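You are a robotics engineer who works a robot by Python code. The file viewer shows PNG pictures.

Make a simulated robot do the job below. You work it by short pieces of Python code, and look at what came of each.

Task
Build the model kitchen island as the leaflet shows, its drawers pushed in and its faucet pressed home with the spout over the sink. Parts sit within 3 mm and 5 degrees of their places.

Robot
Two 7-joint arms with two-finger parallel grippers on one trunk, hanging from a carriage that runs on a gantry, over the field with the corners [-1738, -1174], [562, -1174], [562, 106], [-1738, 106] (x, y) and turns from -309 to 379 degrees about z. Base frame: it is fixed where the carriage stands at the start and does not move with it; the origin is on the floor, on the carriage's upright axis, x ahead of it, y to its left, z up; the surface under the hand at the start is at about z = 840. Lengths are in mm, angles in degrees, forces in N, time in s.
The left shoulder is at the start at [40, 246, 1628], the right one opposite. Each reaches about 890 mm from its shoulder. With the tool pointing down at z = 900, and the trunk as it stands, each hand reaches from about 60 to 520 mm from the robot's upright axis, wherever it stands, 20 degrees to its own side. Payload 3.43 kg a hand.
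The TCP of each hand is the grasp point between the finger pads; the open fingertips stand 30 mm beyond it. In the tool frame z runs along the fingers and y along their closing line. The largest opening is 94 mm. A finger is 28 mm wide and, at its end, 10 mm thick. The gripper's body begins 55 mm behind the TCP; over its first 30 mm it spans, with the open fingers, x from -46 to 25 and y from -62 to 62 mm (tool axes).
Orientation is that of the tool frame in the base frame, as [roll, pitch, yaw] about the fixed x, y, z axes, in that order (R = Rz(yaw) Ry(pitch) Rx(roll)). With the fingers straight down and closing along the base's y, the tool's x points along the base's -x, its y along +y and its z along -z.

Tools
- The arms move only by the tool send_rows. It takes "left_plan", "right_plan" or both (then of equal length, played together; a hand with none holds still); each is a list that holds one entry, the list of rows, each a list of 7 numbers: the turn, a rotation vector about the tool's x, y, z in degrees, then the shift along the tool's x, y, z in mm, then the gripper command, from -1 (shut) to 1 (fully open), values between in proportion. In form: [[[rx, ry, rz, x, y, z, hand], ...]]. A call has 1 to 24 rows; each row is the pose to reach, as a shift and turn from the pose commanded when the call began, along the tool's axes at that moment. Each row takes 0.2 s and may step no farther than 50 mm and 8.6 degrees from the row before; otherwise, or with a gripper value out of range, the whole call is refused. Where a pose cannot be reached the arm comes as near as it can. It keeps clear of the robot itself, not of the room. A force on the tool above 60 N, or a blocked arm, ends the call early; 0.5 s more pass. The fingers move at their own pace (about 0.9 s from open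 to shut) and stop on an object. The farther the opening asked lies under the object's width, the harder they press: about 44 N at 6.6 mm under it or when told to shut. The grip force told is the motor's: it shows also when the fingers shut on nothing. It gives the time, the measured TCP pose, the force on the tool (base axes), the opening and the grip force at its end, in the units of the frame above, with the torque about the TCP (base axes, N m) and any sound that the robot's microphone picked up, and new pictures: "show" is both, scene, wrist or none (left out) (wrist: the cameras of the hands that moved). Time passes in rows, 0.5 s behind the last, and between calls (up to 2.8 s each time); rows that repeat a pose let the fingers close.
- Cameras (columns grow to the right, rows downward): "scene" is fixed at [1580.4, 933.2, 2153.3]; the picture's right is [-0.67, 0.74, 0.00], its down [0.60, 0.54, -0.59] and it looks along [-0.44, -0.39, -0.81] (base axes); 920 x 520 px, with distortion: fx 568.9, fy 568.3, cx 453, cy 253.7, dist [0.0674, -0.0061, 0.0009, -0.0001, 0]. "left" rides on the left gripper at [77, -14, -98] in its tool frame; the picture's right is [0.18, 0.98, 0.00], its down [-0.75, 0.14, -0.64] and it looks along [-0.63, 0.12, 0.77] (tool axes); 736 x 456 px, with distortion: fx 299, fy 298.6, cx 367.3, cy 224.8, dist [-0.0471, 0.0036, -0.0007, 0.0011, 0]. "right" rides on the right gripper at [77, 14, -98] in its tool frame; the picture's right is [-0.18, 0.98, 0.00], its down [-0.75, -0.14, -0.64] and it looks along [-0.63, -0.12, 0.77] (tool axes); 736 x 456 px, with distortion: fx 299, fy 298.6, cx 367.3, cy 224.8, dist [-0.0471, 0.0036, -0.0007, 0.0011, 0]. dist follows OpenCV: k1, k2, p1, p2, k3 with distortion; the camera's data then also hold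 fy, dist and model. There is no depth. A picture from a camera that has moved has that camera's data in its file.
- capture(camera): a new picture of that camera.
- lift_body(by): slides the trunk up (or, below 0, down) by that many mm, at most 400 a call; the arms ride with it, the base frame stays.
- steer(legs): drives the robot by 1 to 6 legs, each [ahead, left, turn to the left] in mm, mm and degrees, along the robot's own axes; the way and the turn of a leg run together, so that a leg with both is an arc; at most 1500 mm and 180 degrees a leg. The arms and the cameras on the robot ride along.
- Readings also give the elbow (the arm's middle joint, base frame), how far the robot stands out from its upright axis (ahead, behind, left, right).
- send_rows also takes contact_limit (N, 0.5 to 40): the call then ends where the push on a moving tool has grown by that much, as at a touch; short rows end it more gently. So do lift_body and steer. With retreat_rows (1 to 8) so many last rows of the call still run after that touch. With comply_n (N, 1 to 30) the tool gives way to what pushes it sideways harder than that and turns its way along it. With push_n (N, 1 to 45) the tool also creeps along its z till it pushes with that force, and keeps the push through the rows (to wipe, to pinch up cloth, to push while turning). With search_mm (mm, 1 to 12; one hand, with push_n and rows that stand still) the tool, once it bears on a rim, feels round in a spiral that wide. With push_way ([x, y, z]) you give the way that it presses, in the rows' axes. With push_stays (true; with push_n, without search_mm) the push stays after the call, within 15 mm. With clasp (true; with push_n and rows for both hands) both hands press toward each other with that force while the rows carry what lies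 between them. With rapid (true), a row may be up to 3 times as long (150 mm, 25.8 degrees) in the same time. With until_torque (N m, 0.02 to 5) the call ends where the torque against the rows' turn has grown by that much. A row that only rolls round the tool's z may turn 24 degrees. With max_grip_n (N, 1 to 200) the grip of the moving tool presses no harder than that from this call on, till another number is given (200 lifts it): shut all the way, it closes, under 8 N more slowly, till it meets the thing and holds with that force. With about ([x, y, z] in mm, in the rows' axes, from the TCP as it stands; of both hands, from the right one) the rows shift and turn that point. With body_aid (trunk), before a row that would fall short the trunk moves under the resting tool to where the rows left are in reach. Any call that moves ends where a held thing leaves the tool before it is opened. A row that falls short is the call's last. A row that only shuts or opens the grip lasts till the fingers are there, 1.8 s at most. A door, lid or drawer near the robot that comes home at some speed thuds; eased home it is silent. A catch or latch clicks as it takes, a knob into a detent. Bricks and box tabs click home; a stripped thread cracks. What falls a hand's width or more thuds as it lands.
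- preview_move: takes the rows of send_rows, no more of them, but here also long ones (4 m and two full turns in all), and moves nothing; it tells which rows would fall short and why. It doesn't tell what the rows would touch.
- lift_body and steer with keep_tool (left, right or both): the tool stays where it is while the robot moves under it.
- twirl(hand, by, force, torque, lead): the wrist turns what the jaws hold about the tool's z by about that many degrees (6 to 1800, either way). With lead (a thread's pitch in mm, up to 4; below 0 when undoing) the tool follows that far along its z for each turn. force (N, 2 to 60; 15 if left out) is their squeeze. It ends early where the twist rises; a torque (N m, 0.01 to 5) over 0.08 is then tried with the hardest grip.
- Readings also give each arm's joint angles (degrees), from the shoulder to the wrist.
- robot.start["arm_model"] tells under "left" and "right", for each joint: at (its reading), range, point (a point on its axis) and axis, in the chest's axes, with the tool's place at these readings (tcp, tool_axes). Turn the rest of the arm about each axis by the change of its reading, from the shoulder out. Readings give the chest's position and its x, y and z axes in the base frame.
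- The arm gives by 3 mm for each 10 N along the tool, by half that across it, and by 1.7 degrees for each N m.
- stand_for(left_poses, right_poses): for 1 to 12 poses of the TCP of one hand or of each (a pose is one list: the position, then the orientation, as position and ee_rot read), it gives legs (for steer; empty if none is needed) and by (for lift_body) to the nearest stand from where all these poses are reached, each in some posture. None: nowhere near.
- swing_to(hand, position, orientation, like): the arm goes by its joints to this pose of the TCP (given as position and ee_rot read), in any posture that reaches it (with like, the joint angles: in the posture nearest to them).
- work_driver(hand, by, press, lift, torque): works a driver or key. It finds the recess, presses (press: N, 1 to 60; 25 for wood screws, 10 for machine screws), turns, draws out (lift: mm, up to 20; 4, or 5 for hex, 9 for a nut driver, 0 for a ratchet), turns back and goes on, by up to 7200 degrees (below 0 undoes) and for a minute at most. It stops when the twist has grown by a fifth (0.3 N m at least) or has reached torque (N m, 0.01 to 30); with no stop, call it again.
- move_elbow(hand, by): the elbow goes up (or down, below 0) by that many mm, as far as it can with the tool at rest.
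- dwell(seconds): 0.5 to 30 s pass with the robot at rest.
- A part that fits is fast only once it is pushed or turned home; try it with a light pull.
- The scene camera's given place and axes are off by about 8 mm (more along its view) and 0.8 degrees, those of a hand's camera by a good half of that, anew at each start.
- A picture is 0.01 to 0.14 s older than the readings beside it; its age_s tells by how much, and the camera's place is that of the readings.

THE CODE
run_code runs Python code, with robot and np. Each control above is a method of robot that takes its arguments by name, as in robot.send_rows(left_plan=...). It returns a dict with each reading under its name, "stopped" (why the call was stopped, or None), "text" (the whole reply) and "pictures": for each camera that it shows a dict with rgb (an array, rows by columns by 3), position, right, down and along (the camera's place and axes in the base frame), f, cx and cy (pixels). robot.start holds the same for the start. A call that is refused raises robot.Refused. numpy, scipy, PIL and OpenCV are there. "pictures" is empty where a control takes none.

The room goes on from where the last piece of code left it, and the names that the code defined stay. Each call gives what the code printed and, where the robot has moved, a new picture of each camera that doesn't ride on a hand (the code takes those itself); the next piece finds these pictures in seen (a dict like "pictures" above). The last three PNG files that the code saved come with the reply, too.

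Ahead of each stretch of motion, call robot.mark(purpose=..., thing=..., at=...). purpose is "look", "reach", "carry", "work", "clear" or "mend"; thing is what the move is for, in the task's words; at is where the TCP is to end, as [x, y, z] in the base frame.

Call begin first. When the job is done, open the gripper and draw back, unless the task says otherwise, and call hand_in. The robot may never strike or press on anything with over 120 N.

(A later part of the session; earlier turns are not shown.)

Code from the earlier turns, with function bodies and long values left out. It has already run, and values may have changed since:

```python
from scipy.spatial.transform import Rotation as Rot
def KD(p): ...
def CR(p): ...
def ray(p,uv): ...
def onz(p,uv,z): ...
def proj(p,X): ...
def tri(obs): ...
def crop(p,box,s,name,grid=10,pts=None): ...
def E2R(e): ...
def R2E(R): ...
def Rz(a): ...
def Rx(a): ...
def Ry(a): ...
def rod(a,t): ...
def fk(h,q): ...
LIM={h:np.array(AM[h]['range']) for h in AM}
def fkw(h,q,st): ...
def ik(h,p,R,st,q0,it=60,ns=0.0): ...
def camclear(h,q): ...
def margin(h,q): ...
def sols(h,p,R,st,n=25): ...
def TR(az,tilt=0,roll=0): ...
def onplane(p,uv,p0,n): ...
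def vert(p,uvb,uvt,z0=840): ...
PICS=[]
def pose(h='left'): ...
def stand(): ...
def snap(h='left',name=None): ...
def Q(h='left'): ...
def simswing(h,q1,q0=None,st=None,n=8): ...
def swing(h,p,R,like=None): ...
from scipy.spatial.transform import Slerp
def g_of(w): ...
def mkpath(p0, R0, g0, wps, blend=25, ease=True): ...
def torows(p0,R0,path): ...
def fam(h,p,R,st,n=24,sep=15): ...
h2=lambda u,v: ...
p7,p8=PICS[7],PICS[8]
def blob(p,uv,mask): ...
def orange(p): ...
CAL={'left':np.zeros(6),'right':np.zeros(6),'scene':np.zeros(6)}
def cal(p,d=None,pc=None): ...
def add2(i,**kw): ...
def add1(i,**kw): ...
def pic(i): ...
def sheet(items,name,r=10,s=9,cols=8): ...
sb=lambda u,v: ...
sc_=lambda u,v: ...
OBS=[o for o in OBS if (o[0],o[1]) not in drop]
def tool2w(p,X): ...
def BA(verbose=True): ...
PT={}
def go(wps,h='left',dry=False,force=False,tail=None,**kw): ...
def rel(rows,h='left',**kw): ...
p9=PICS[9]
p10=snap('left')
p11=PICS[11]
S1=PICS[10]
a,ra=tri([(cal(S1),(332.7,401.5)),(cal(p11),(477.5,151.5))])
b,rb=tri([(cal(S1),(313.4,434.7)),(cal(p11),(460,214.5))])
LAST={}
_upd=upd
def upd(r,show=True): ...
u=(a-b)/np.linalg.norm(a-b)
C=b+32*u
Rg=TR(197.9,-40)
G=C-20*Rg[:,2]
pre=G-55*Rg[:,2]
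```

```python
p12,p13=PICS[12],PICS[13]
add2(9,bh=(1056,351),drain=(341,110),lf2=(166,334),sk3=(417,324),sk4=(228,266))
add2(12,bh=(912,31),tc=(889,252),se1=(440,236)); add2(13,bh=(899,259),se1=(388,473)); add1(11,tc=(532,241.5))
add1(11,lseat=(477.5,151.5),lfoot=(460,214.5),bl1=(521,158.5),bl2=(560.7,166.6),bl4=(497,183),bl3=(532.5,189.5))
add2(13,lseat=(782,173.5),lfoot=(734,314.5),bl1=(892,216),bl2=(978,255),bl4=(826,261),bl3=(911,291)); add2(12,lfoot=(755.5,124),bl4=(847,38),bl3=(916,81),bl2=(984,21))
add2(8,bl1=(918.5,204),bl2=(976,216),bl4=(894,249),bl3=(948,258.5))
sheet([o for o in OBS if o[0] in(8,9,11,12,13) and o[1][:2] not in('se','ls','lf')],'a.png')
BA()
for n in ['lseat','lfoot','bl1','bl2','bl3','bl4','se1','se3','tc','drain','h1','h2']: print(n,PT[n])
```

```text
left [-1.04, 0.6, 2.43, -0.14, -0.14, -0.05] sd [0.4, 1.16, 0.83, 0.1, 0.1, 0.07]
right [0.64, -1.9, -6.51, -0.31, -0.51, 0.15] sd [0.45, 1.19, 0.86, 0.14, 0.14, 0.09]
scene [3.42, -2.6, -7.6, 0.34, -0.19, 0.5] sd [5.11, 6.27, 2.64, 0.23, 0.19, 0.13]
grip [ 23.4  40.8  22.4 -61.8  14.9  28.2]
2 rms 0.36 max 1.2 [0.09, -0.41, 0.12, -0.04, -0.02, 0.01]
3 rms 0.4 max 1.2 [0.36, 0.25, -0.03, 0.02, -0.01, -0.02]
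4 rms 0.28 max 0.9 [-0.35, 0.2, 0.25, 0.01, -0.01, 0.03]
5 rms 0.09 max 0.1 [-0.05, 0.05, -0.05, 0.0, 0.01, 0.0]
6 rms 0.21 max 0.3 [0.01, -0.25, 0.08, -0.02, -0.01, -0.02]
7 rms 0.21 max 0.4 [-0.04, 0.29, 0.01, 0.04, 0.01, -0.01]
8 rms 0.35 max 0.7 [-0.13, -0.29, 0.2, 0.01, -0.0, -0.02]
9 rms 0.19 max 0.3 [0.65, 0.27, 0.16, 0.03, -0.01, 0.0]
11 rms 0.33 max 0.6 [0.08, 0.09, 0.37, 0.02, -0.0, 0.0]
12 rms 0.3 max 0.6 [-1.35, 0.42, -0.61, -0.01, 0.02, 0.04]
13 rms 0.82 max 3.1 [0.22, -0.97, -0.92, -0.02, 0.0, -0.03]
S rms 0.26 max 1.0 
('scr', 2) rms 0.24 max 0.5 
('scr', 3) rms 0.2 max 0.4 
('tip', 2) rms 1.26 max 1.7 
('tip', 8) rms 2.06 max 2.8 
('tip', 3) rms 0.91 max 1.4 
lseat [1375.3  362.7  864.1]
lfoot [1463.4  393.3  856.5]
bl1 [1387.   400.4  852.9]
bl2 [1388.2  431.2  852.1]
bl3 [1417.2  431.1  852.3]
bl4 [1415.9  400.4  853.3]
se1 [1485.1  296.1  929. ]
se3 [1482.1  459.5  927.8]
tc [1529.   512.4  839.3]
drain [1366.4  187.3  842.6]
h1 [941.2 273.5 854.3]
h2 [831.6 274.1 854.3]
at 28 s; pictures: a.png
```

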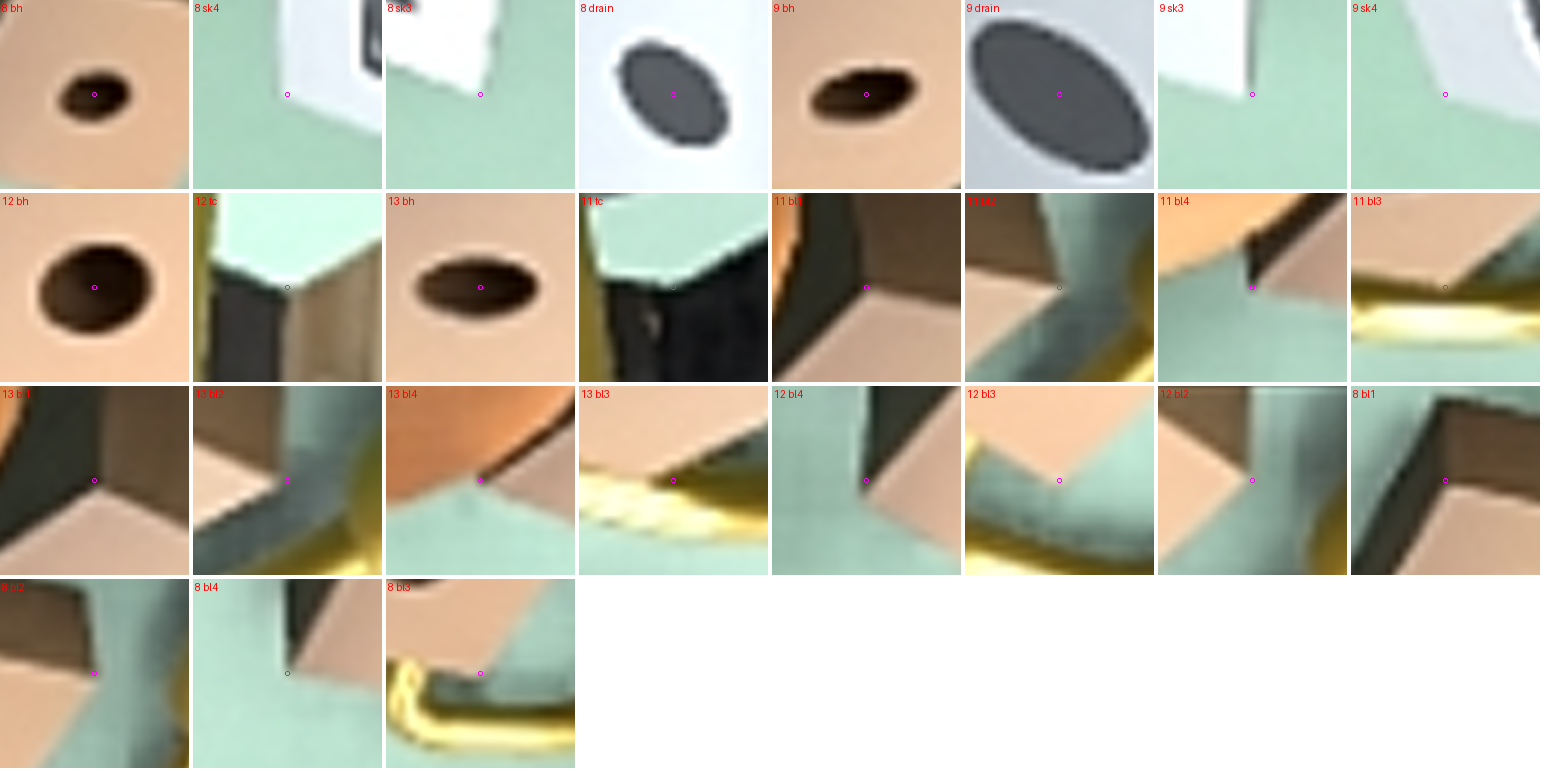

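```python
OBS=[o for o in OBS if o[1] not in('lseat','lfoot')]; BA(False); print(CAL,PT['tc'],PT['bl4'],PT['se1'],PT['se3'])
for p,us,uf in [(p11,(477.5,151.5),(460,214.5)),(p12,None,h2(755.5,124)),(p13,h2(782,173.5),h2(734,314.5)),(S1,(332.7,401.5),(313.4,434.7))]:
    print(us is not None and onz(cal(p),us,860.5),onz(cal(p),uf,859))
S2=snap('scene'); crop(S2,(290,380,380,480),10,'a.png',10)
```

```text
{'left': array([-1. ,  0.7,  2.3, -0.1, -0.2, -0. ]), 'right': array([ 0.6, -1.8, -6.6, -0.3, -0.5,  0.2]), 'scene': array([ 3.4, -2.5, -7.7,  0.4, -0.2,  0.5])} [1528.3  511.8  839.9] [1415.8  400.4  853.4] [1485.1  296.   929. ] [1482.1  459.4  927.9]
[1379.1  365.2  860.5] [1459.  391.  859.]
False [1462.8  391.7  859. ]
[1380.7  366.4  860.5] [1459.4  393.2  859. ]
[1381.   365.7  860.5] [1461.6  391.8  859. ]
pic 14 scene
at 28 s; pictures: a.png
```

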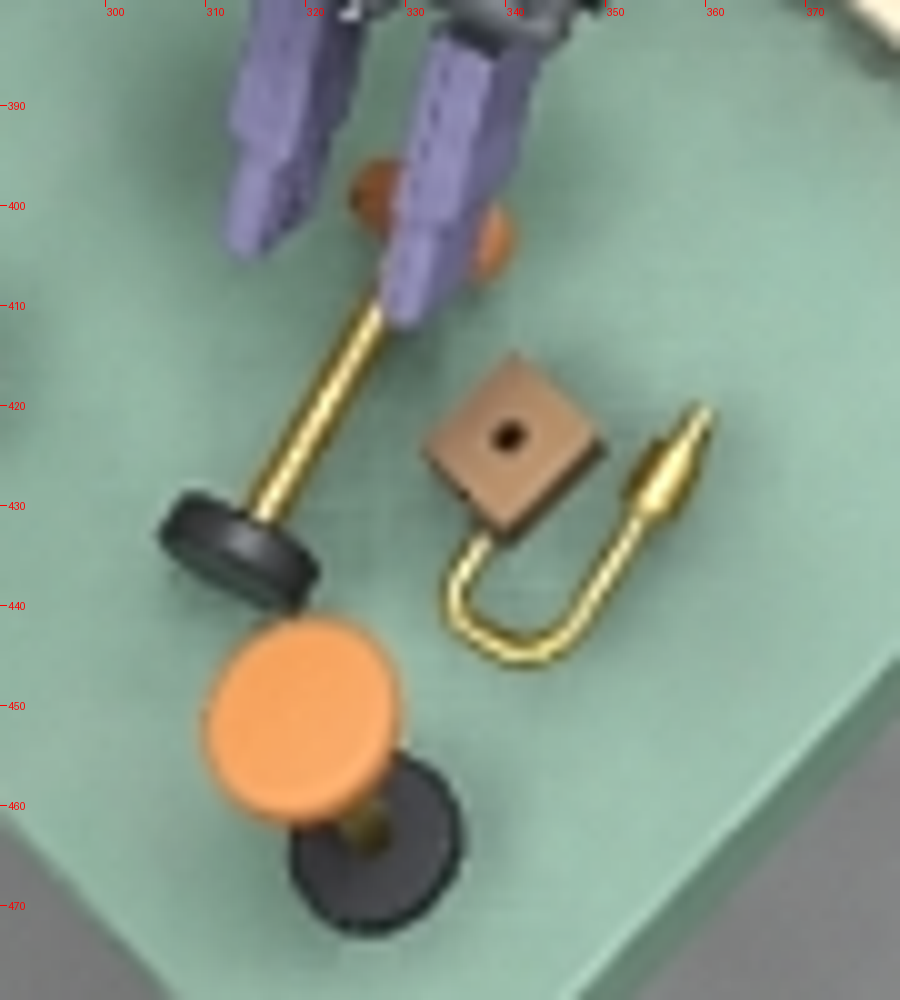

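```python
a=np.array([1380.5,366,860.8]);b=np.array([1461,392.4,859.5]);u=(a-b)/np.linalg.norm(a-b); C=b+32*u; Rg=TR(198.2,-40); G=C-19.5*Rg[:,2]
go([dict(p=G-32*Rg[:,2],R=Rg,g=g_of(19),v=20),dict(p=G,v=14)],contact_limit=6)
p=snap('left'); crop(p,(250,60,520,280),5,'l.png',20)
```

```text
t 29.9 stopped: stopped in row 4 (left hand): the force on the tool changed by as much as was asked; the commanded pose now lies on the row's line, as far along as the tool got | L [1410.0, 376.1, 883.5] [-179.9, 40.0, -161.8] F [0.3, 0.1, -0.4] w 19.2 0.1 q [30.8, 22.4, 95.6, 67.7, 20.9, -45.6, -49.4] elb [1003.0, 135.6, 1087.7]
    left joints allow a turn about the tool's z of : [310.0, -310.0]
    stopped in row 4 (left hand) : the force on the tool changed by as much as was asked; the commanded pose now lies on the row's line, as far along as the tool got
   err [-8.7 -2.4  8.6] [-0.1 -0.  -0.1] T [0.01, 0.0, 0.0]
pic 15 left
at 30 s; pictures: scene, l.png
```

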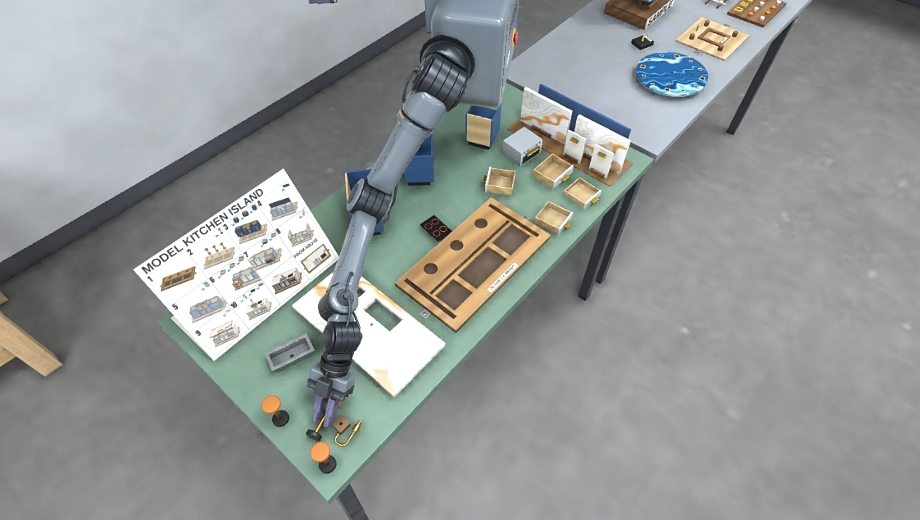

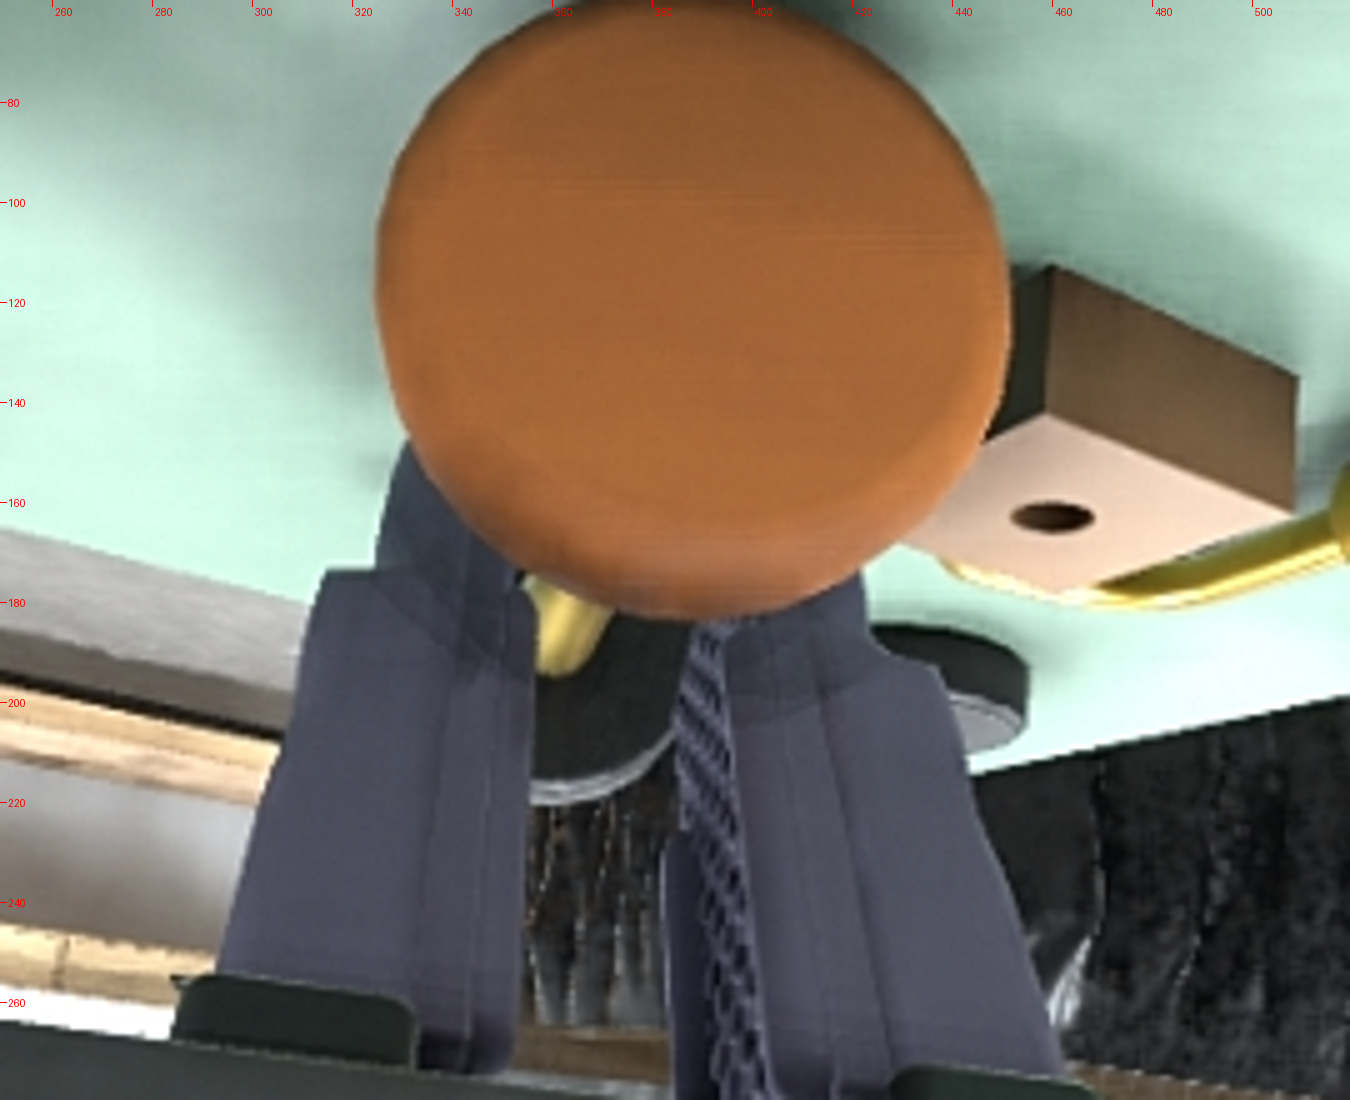

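```python
p=PICS[15]; c=cal(p); t,R=p['tcp']
print('pred seat',proj(c,a),'pred stem at foot',proj(c,b+5*u),'block',proj(c,PT['bh']),proj(c,PT['bl1']))
s=onz(c,(388.5,120.5),860.8); f=onz(c,(361,187),859.6); print(s,f,R.T@(s-t),R.T@(f-t),'block corner in tool',R.T@(PT['bl4']-t))
```

```text
pred seat [388.8 122.3] pred stem at foot [360.4 188.2] block [460.  161.7] [458.  139.8]
[1379.6  365.4  860.8] [1453.9  390.1  859.6] [39.3 -0.7 -3.3] [-19.9  -0.3  47.9] block corner in tool [ 9.3 21.3 31.5]
at 30 s; pictures: none, as the robot has not moved
```

```python
G2=G-3*u-1.5*Rg[:,1]+[0,0,0.5]; p0,_=pose()
r=go([dict(p=p0-2*u-1.7*Rg[:,1]+[0,0,0.5],R=Rg,g=g_of(14),n=2),dict(p=G2,v=8)],contact_limit=6)
if not r['stopped']:
    rel([[0,0,0,0,0,0,-1]],max_grip_n=25)
p=snap('left'); crop(p,(250,60,520,280),5,'l.png',20)
```

```text
t 31.5 stopped: None | L [1422.1, 375.5, 876.2] [-179.9, 40.0, -161.8] F [-1.2, 0.2, 0.3] w 14.3 0.1 q [30.7, 24.5, 95.6, 63.1, 20.1, -43.3, -48.3] elb [1011.8, 141.2, 1094.4]
    left joints allow a turn about the tool's z of : [320.0, -300.0]
   err [ 0.1 -2.5  0.8] [-0.1 -0.  -0.1] T [0.01, -0.01, 0.01]
t 32.5 stopped: None | L [1422.1, 375.5, 876.3] [-179.9, 40.0, -161.8] F [0.0, 0.0, -0.1] w 8.4 24.8 q [30.7, 24.5, 95.6, 63.1, 20.1, -43.3, -48.3] elb [1011.8, 141.2, 1094.4]
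    left_mean force : [-0.04, 0.5, 0.07]
    right_mean force : [0.0, -0.01, 0.04]
    left joints allow a turn about the tool's z of : [320.0, -300.0]
   T [-0.01, 0.03, 0.02]
pic 16 left
at 33 s; pictures: scene, l.png
```

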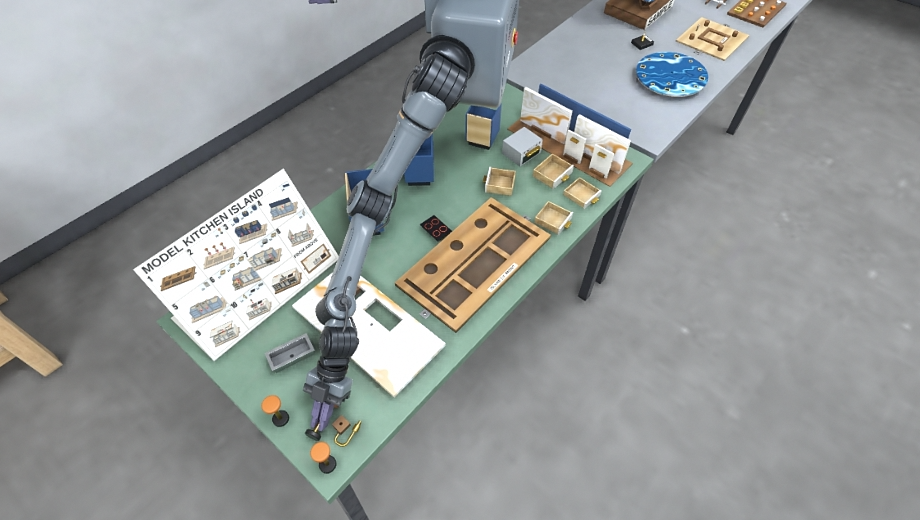

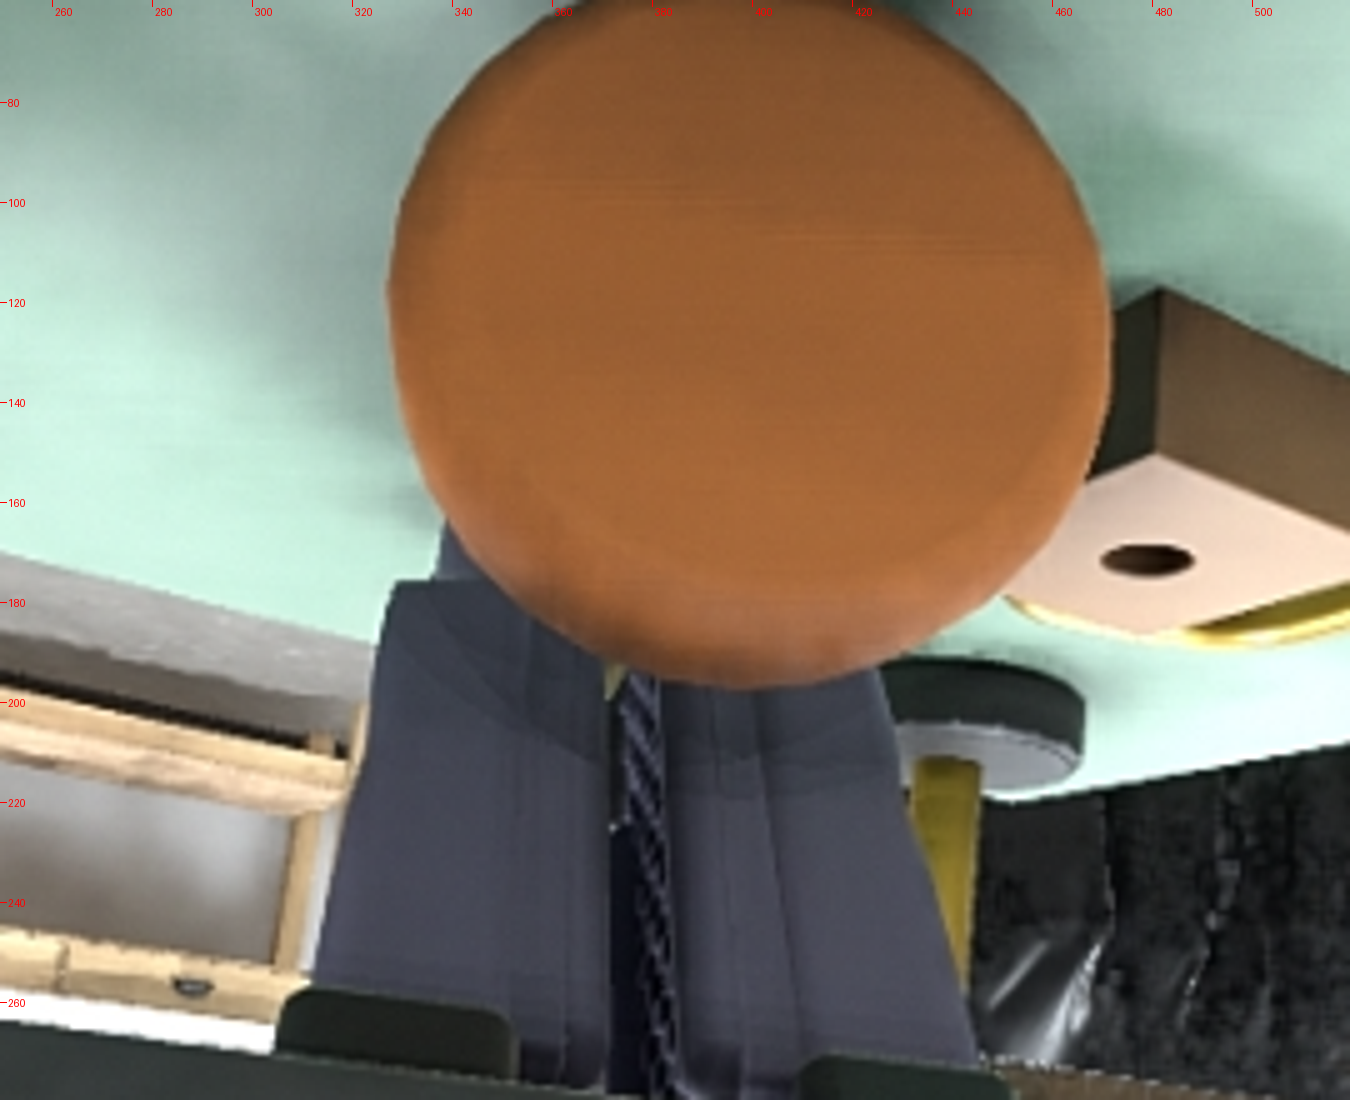

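```python
t,R=pose(); bt=R.T@(b-t); at=R.T@(a-t); bt[1]=at[1]=0; ut=(at-bt)/np.linalg.norm(at-bt); foot_t=bt-5*ut
tl=np.degrees(np.arctan2(ut[0],-ut[2])); print(foot_t,ut,tl,TR(0,tl)@ut)
def ikm(h,p,R,st,q0,it=25):
    # local IK that also moves away from the joint limits
    q,e=ik(h,p,R,st,q0,40); mid=LIM[h].mean(1); half=np.diff(LIM[h],axis=1)[:,0]/2
    cost=lambda q:(((q-mid)/half)**6).sum()+max(0,(100-camclear(h,q))/20)**2
    for k in range(it):
        if e>.5: break
        pc,Rc,pts,axs=fkw(h,q,st); J=np.r_[np.cross(axs,pc-pts).T,200*axs.T]; n=np.linalg.svd(J)[2][-1]
        c0=cost(q); best=min((cost(q+s*n),s) for s in(-4,4))
        if best[0]>=c0-1e-4: break
        q2,e2=ik(h,p,R,st,q+best[1]*n,10)
        if e2>.5: break
        q,e=q2,e2
    return q,e
def track(h,poses,q0,n=6):
    # poses: list of (p,R,stand)
    q=np.array(q0); worst=99; out=[]
    for (pa,Ra,sa),(pb,Rb,sb_) in zip(poses[:-1],poses[1:]):
        sl=Slerp([0,1],Rot.from_matrix([Ra,Rb]))
        for s in np.linspace(0,1,n+1)[1:]:
            stn=np.array(sa)*(1-s)+np.array(sb_)*s
            q,e=ikm(h,np.array(pa)*(1-s)+np.array(pb)*s,sl(s).as_matrix(),stn,q,4)
            worst=min(worst,margin(h,q) if e<.5 else -e,camclear(h,q)-80)
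        out.append((q.copy(),fkw(h,q,stn)[2][3]))
    return worst,out
st=stand()
for zc in [1348,1500]:
  for xb in [250,100]:
    for az in [90,120,250,270,300]:
        s2=(xb,st[1],st[2],zc); Rp=TR(az,tl); T=np.array([941,273.5,846])-Rp@foot_t
        d=np.array([xb-st[0],0,zc-st[3]])
        w,o=track('left',[(t+[0,0,100]+d,R,s2),(T+[0,0,70],Rp,s2),(T,Rp,s2)],Q())
        print(zc,xb,az,round(w),o[-1][0],o[-1][1])
```

```text
[-25.3   0.   43.3] [ 0.8  0.  -0.7] 49.12085412044966 [0. 0. 1.]
1348 250 90 -34 [ -13.7   37.2   20.4   82.2    0.  -113.   -56.9] [ 652.3  323.3 1085.4]
1348 250 120 -82 [   2.1   36.2   28.8   59.5   -6.9 -113.   -38.8] [ 686.3  261.3 1084.7]
1348 250 250 -95 [  20.7   57.1   82.2    4.    71.  -112.1  -27.2] [ 774.7  285.5 1201.4]
1348 250 270 -70 [  28.6   25.5  115.3   68.9   -9.7 -113.    55. ] [ 696.   161.  1083.5]
1348 250 300 -18 [  34.1   17.6  115.9   86.8   18.5 -109.9   48. ] [ 677.7  109.1 1079.8]
1348 100 90 12 [ 28.1  47.4  -3.6  27.1   0.7 -89.8 -64.5] [ 616.6  193.  1159.2]
1348 100 120 -66 [ 46.4  51.8  -2.9   4.   -1.2 -93.8 -47.1] [ 650.4  168.6 1225.4]
1348 100 250 -65 [  26.5   53.    97.3   20.2   -0.5 -104.8   45.3] [ 622.6  265.1 1185.8]
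1348 100 270 -34 [ 20.3  60.8 112.2   4.    0.5 -87.9  55.5] [ 621.1  309.1 1212.2]
1348 100 300 12 [ 35.6  43.3 112.6  42.4  38.2 -86.4  35.7] [ 614.1  207.6 1156.3]
1500 250 90 13 [  8.4  30.3   0.5  37.9  37.6 -85.1 -82.3] [ 668.5  208.9 1215.1]
1500 250 120 -22 [ 20.4  36.8  12.9  19.   -0.3 -91.6 -37.3] [ 725.   186.  1260.2]
1500 250 250 -39 [  9.1  47.6 111.5   4.    0.2 -88.7  32.4] [ 728.5  303.2 1293.8]
1500 250 270 -6 [  8.6  41.  125.4  15.1  -0.1 -86.2  41.1] [ 702.   292.2 1260.9]
1500 250 300 13 [ 26.8  29.  134.   50.5  28.9 -85.8  23.9] [ 697.2  184.2 1235.2]
1500 100 90 -86 [ 36.4  42.2 -15.8   4.    0.3 -68.  -55.7] [ 613.3  144.5 1311.1]
1500 100 120 -149 [ 32.   48.6   6.8   5.5  -0.6 -82.4 -40.9] [ 627.8  190.6 1329.1]
1500 100 250 -129 [ 20.1  50.9 102.2   7.4   0.  -85.2  39. ] [ 607.8  276.4 1319. ]
1500 100 270 -114 [ 19.3  51.9 113.5   4.6   0.2 -77.1  48.3] [ 605.   285.7 1319.5]
1500 100 300 -59 [ 14.3  49.2 133.9   4.    0.1 -59.9  60.4] [ 583.5  296.9 1296.5]
at 33 s; pictures: none, as the robot has not moved
```

```python
for sgn in [1,-1]:
  for xb in [220,120]:
    for az in [20,50,-10,-30]:
        s2=(xb,st[1],st[2],st[3]); Rp=TR(az,tl); T=np.array([941,273.5,846])-Rp@foot_t
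        d=np.array([xb-st[0],0,0]); Rm=TR((198+az+180)/2,-45)@Rz(sgn*90)
        w,o=track('left',[(t+[0,0,110]+d,R,s2),((t+d+T)/2+[0,0,120],Rm,s2),(T+[0,0,70],Rp,s2),(T,Rp,s2)],Q())
        print(sgn,xb,az,round(w),o[-1][0],o[-1][1])
```

```text
1 220 20 23 [ -40.3   24.9   29.4  105.1   20.   -58.2 -123.1] [ 503.1  416.5 1101.3]
1 220 50 19 [-31.4  43.9  24.7  95.2 -39.4 -87.9 -39.1] [ 617.1  394.5 1133.1]
1 220 -10 26 [ -39.1   12.9   51.9  103.4  -20.6  -31.8 -134.4] [ 445.8  402.  1084.1]
1 220 -30 26 [ -39.6   17.2   59.6   95.2  -40.2  -15.3 -141.6] [ 468.9  414.7 1095.2]
1 120 20 33 [ -31.4   37.5   30.7   87.5    2.1  -55.1 -107.8] [ 488.   393.9 1113.3]
1 120 50 28 [-15.1  56.7  11.1  72.2 -43.2 -75.1 -35.3] [ 593.4  345.4 1165.5]
1 120 -10 31 [ -34.    30.5   47.5   85.3  -21.2  -27.7 -127. ] [ 451.2  403.9 1104.3]
1 120 -30 28 [ -37.9   37.1   50.    75.9  -33.8   -7.2 -134. ] [ 477.2  421.5 1134.2]
-1 220 20 17 [ 58.9  -3.5 123.  105.6  -0.4 -39.3 111.5] [ 598.4  -54.5 1158.5]
-1 220 50 16 [ 65.2  -2.8 118.7  97.2  16.2  -7.  121.5] [ 612.9  -69.1 1192.3]
-1 220 -10 13 [ 66.9  17.3 133.7 103.8  10.5 -71.1  59.6] [ 700.1    2.9 1204.2]
-1 220 -30 19 [ 49.9  17.5 120.3  95.   41.8 -87.8  37. ] [ 678.9   50.9 1133.3]
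-1 120 20 27 [ 50.9   4.8 108.   87.2  13.  -32.2 114.9] [ 529.8   -4.1 1129.6]
-1 120 50 29 [ 59.6   9.  108.2  75.   26.7   0.9 126. ] [ 563.6  -14.2 1172.7]
-1 120 -10 31 [ 48.1  12.8 116.3  86.2  -3.1 -61.2 100. ] [ 557.6   37.4 1121.4]
-1 120 -30 29 [ 50.9  26.1 118.4  76.8  27.7 -75.7  53.1] [ 612.2   85.1 1152.6]
at 33 s; pictures: none, as the robot has not moved
```

```python
def drive(dx,dy,turn=0,**kw):
    s=stand(); d=Rz(-s[2]-turn/2)@np.array([dx,dy,0.])
    if turn: d=d/np.sinc(np.radians(turn/2)/np.pi)
    r=upd(robot.steer(legs=[[float(d[0]),float(d[1]),float(turn)]],**kw)); print('   stand',np.round(stand(),1)); return r
Rp=TR(35,tl); T=np.array([941.2,273.6,846])-Rp@foot_t
Rm=TR((198+35+180)/2,-45)@Rz(90)
robot.mark(purpose='carry',thing='stool 1 to its recess',at=list(T))
up=t+[-12,-4,105]; end=T+[430,0,105]
wps=[dict(p=t+[0,0,35],R=R,v=30),dict(p=up,R=R@Rz(12)),dict(p=(up+end)/2+[0,0,15],R=Rm,w=8.2),dict(p=end,R=Rp,w=8.2)]
go(wps,dry=True);
```

```text
rows 24 PREVIEW: every row is in reach
at 33 s; pictures: scene
```

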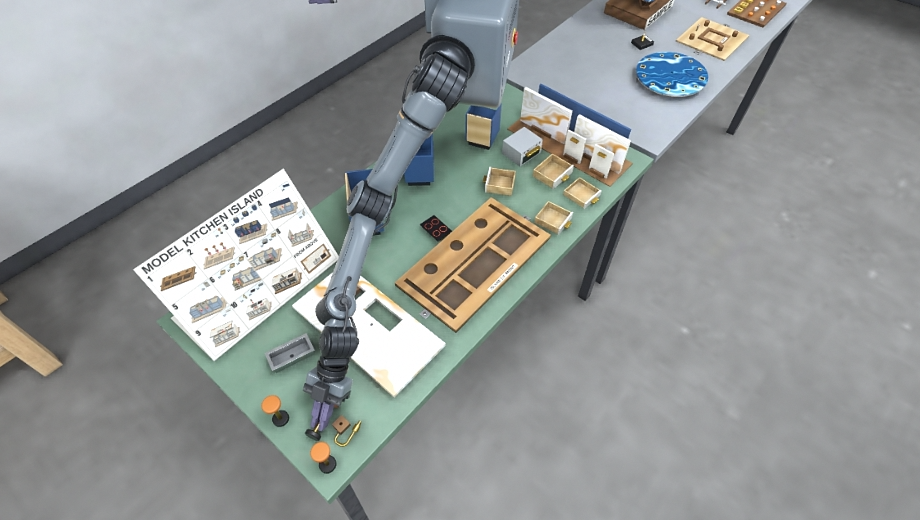

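```python
r=go(wps)
snap('left','a.png')
if not r['stopped']:
    drive(-435,0)
    snap('left','l.png')
```

```text
t 38.0 stopped: None | L [1357.2, 264.7, 997.1] [-179.9, -49.0, 35.1] F [0.1, 0.0, -0.6] w 8.4 24.9 q [-28.4, 38.6, 37.8, 99.1, 3.5, -80.4, -107.7] elb [939.4, 387.4, 1113.9]
    left joints allow a turn about the tool's z of : [160.0, -360.0]
   err [-0.8  0.4 -1.4] [-0.   0.1  0.2] T [0.02, 0.03, 0.0]
pic 17 left
t 40.8 stopped: None | L [918.2, 273.5, 997.8] [-179.8, -49.4, 36.1] F [-0.2, 0.4, 0.1] w 8.4 25.0 q [-29.1, 39.1, 37.3, 99.4, 4.1, -80.4, -107.1] elb [499.7, 392.0, 1115.3]
   stand [ 124.6   95.8  -59.3 1348.7]
pic 18 left
at 41 s; pictures: scene, a.png, l.png
```

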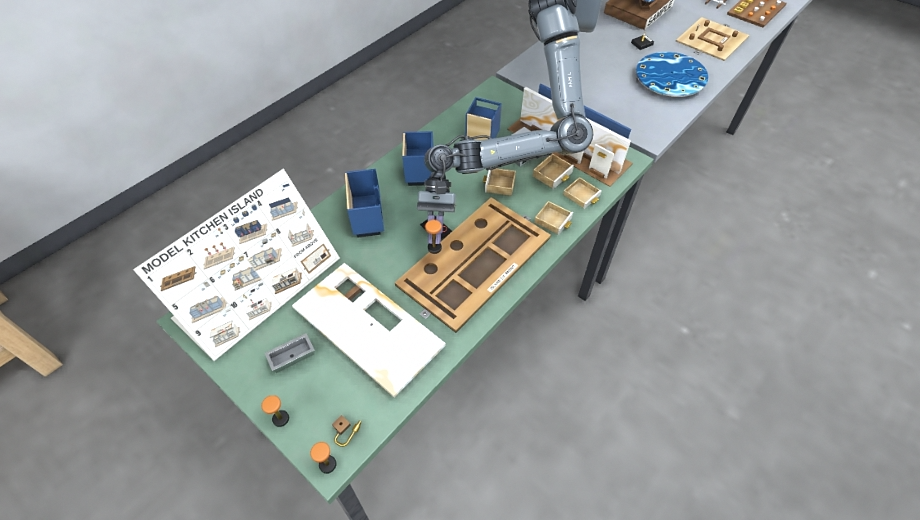

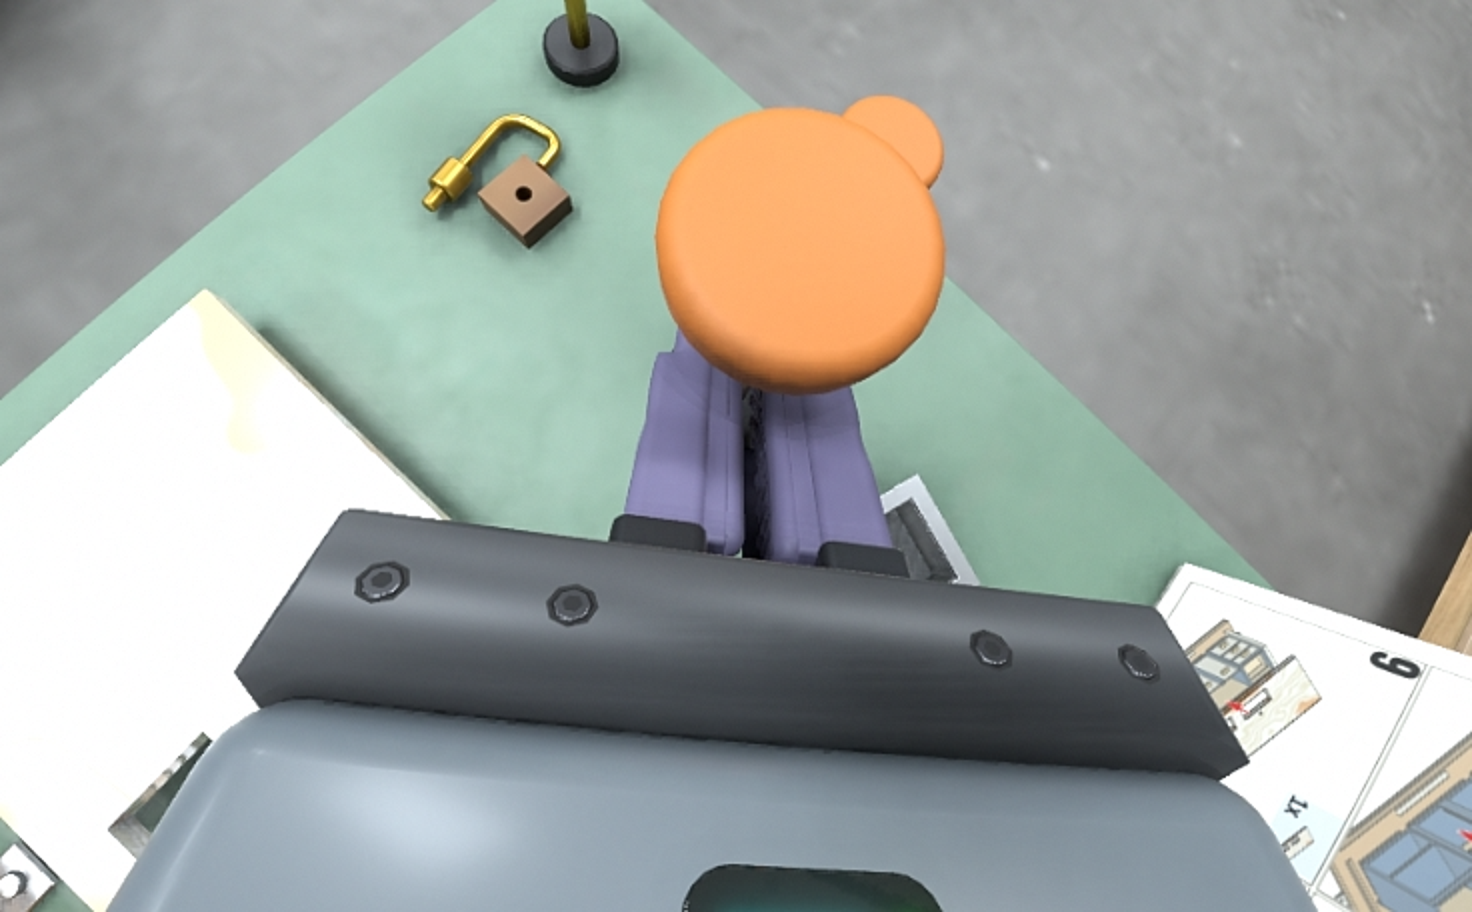

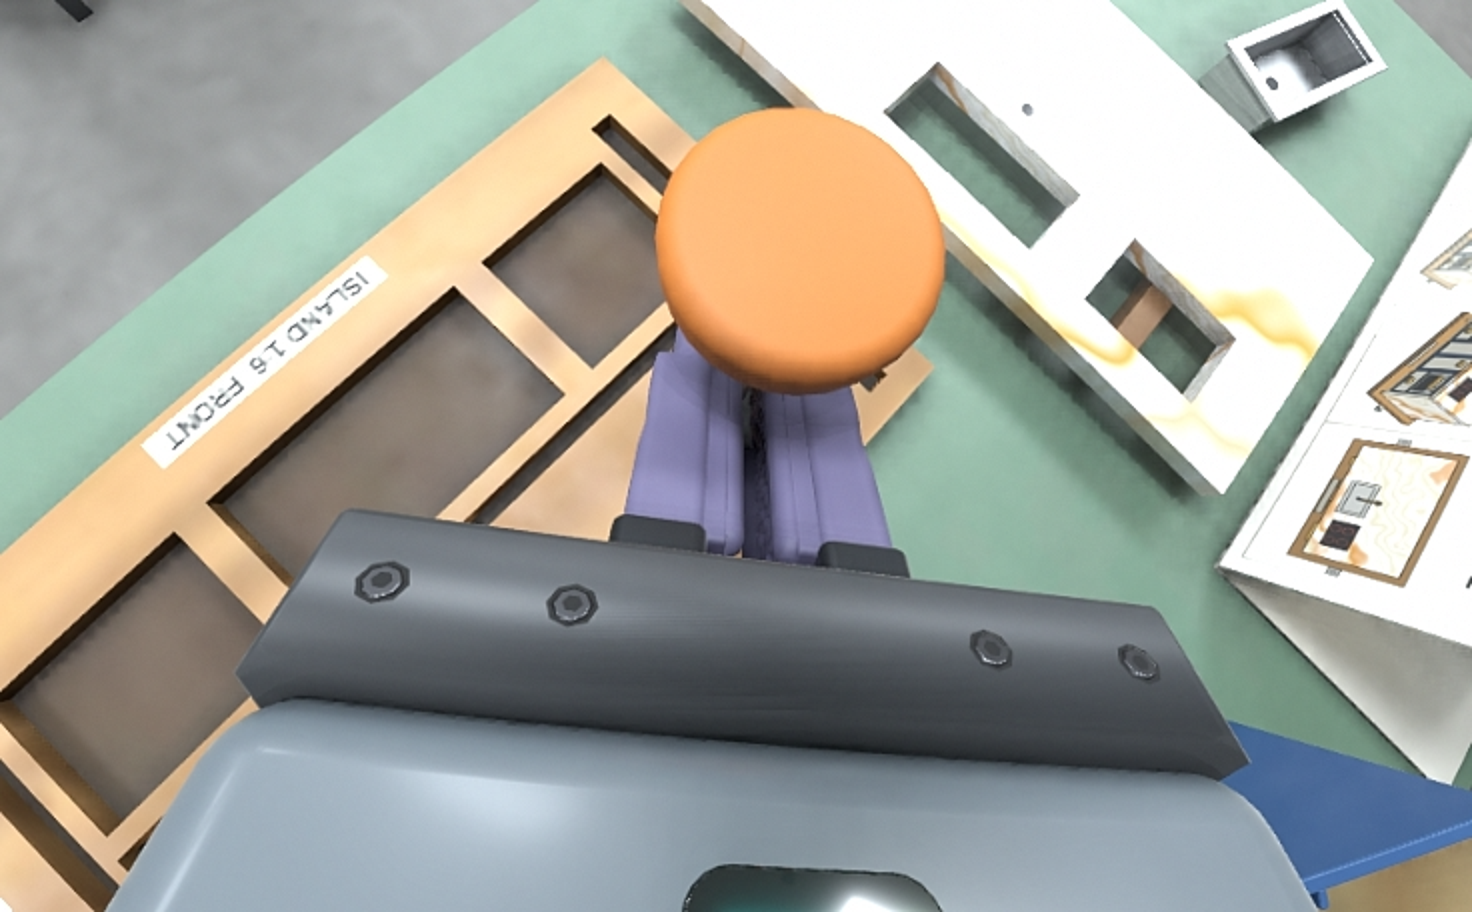

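```python
add2(18,bfl=(604,57),bbl=(933,368),sl2=(591,129),sl3=(609,114),dr2=(482,262),dr3=(602,162),dr1=(592,369),sr3=(455,286),sr2=(207,501),sr4=(564,393),or3=(175,532),or1=(108,837),sc2=(885,112),sc3=(937,63),sc4=(1081,197),sc1=(1031,248),fh=(1027,109),cc2=(1086,298),cc3=(1134,239),cc4=(1236,339),cc1=(1191,402),ct4=(1373,262),ct1=(1221,496),sk2=(1227,43),sk4=(1388,67),sk1=(1278,122),drain=(1272,84),lf1=(1219,565))
add2(17,bh=(523,194),bl1=(526,236),bl2=(478,196),bl3=(525,155),bl4=(570,196),ct3=(205,290),sk4=(917,475),lf2=(1185,563))
sheet([o for o in OBS if o[0] in(17,18)],'a.png')
BA()
for n,v in PT.items(): print(n,v,end='; ')
```

```text
left [-0.94, 2.15, 1.52, -0.11, -0.17, -0.08] sd [0.32, 0.63, 0.78, 0.09, 0.07, 0.06]
right [0.46, -0.33, -7.37, -0.27, -0.43, 0.12] sd [0.35, 0.67, 0.81, 0.13, 0.11, 0.08]
scene [3.94, -2.75, -7.24, 0.36, -0.21, 0.56] sd [4.92, 5.93, 2.37, 0.22, 0.18, 0.11]
grip [ 23.4  40.3  22.1 -63.9  14.3  26.7]
2 rms 0.42 max 1.2 [-0.01, -0.22, -0.07, -0.02, -0.0, 0.03]
3 rms 0.5 max 1.3 [0.25, 0.25, 0.06, 0.02, -0.01, -0.02]
4 rms 0.37 max 0.8 [-0.19, 0.82, 0.38, 0.05, -0.01, 0.04]
5 rms 0.11 max 0.1 [-0.06, 0.06, -0.06, 0.0, 0.01, 0.01]
6 rms 0.32 max 0.5 [0.04, -0.36, 0.13, -0.02, -0.01, -0.03]
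7 rms 0.18 max 0.4 [-0.05, 0.28, 0.03, 0.03, 0.01, -0.0]
8 rms 0.3 max 0.8 [-0.05, -0.25, 0.05, 0.0, -0.0, -0.02]
9 rms 0.22 max 0.5 [0.64, 0.29, 0.14, 0.01, -0.01, -0.0]
11 rms 0.28 max 0.5 [0.15, 0.08, 0.33, 0.01, -0.0, -0.0]
12 rms 0.52 max 1.4 [-1.12, 0.34, -0.51, -0.02, 0.02, 0.04]
13 rms 0.96 max 3.3 [0.36, -1.13, -0.87, -0.01, -0.0, -0.01]
17 rms 16.5 max 53.8 [-0.19, -0.14, 0.26, 0.02, 0.01, 0.0]
18 rms 0.32 max 0.9 [-0.05, -0.27, -0.2, -0.0, 0.02, 0.0]
S rms 0.27 max 0.8 
('scr', 2) rms 0.19 max 0.4 
('scr', 3) rms 0.18 max 0.3 
('tip', 2) rms 1.22 max 1.6 
('tip', 8) rms 2.2 max 3.0 
('tip', 3) rms 0.79 max 1.2 
bfl [1042.7  456.3  855.7]; bh [1402.1  415.8  854.4]; cb2 [843.4 -30.7 972.3]; cc1 [1118.7  126.4  869.9]; cc2 [1119.6  200.   869.9]; cc3 [1166.3  200.3  869.9]; cc4 [1166.1  126.4  870. ]; ck1 [790.  146.7 854.3]; ck4 [845.  137.8 854.3]; ct4 [1277.3   86.1  869.9]; dr1 [926.4 344.  855.7]; dr2 [926.6 414.5 855.7]; dr3 [1000.4  414.6  855.7]; dr4 [999.6 344.4 855.7]; drain [1366.   187.5  844.6]; fh [1179.8  286.5  869.9]; h1 [941.5 273.8 855.7]; h2 [832.  274.3 855.7]; lf1 [1081.8   47.   845. ]; lf2 [1500.6   53.4  846.6]; lfb [1084.  -143.3  842.7]; or3 [758.8 414.3 855.7]; or4 [758.9 344.3 855.7]; sc1 [1117.4  236.5  869.9]; sc4 [1161.9  235.8  870. ]; se1 [1484.7  295.8  930.7]; se2 [1351.6  302.1  930. ]; se3 [1481.8  459.3  929.5]; sk1 [1304.3  178.8  868.6]; sk2 [1323.3  230.5  868.1]; sk3 [1426.8  197.   869. ]; sk4 [1408.7  145.1  869.7]; sl2 [1010.2  430.2  855.7]; sl3 [1021.3  431.3  855.7]; sr1 [776.4 344.3 855.7]; sr2 [775.5 414.6 855.7]; sr3 [909.8 414.3 855.7]; sr4 [909.7 344.9 855.7]; bl1 [1388.1  401.2  853.3]; bl2 [1386.9  430.   854.6]; bl3 [1416.7  430.7  854. ]; bl4 [1416.4  400.8  854.2]; lfoot [1463.4  393.3  856.5]; lseat [1375.3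  362.7  864.1]; tc [1528.5  512.   841. ]; bbl [1041.8  231.6  855.7]; ct1 [1092.6   86.2  869.9];
at 41 s; pictures: a.png
```

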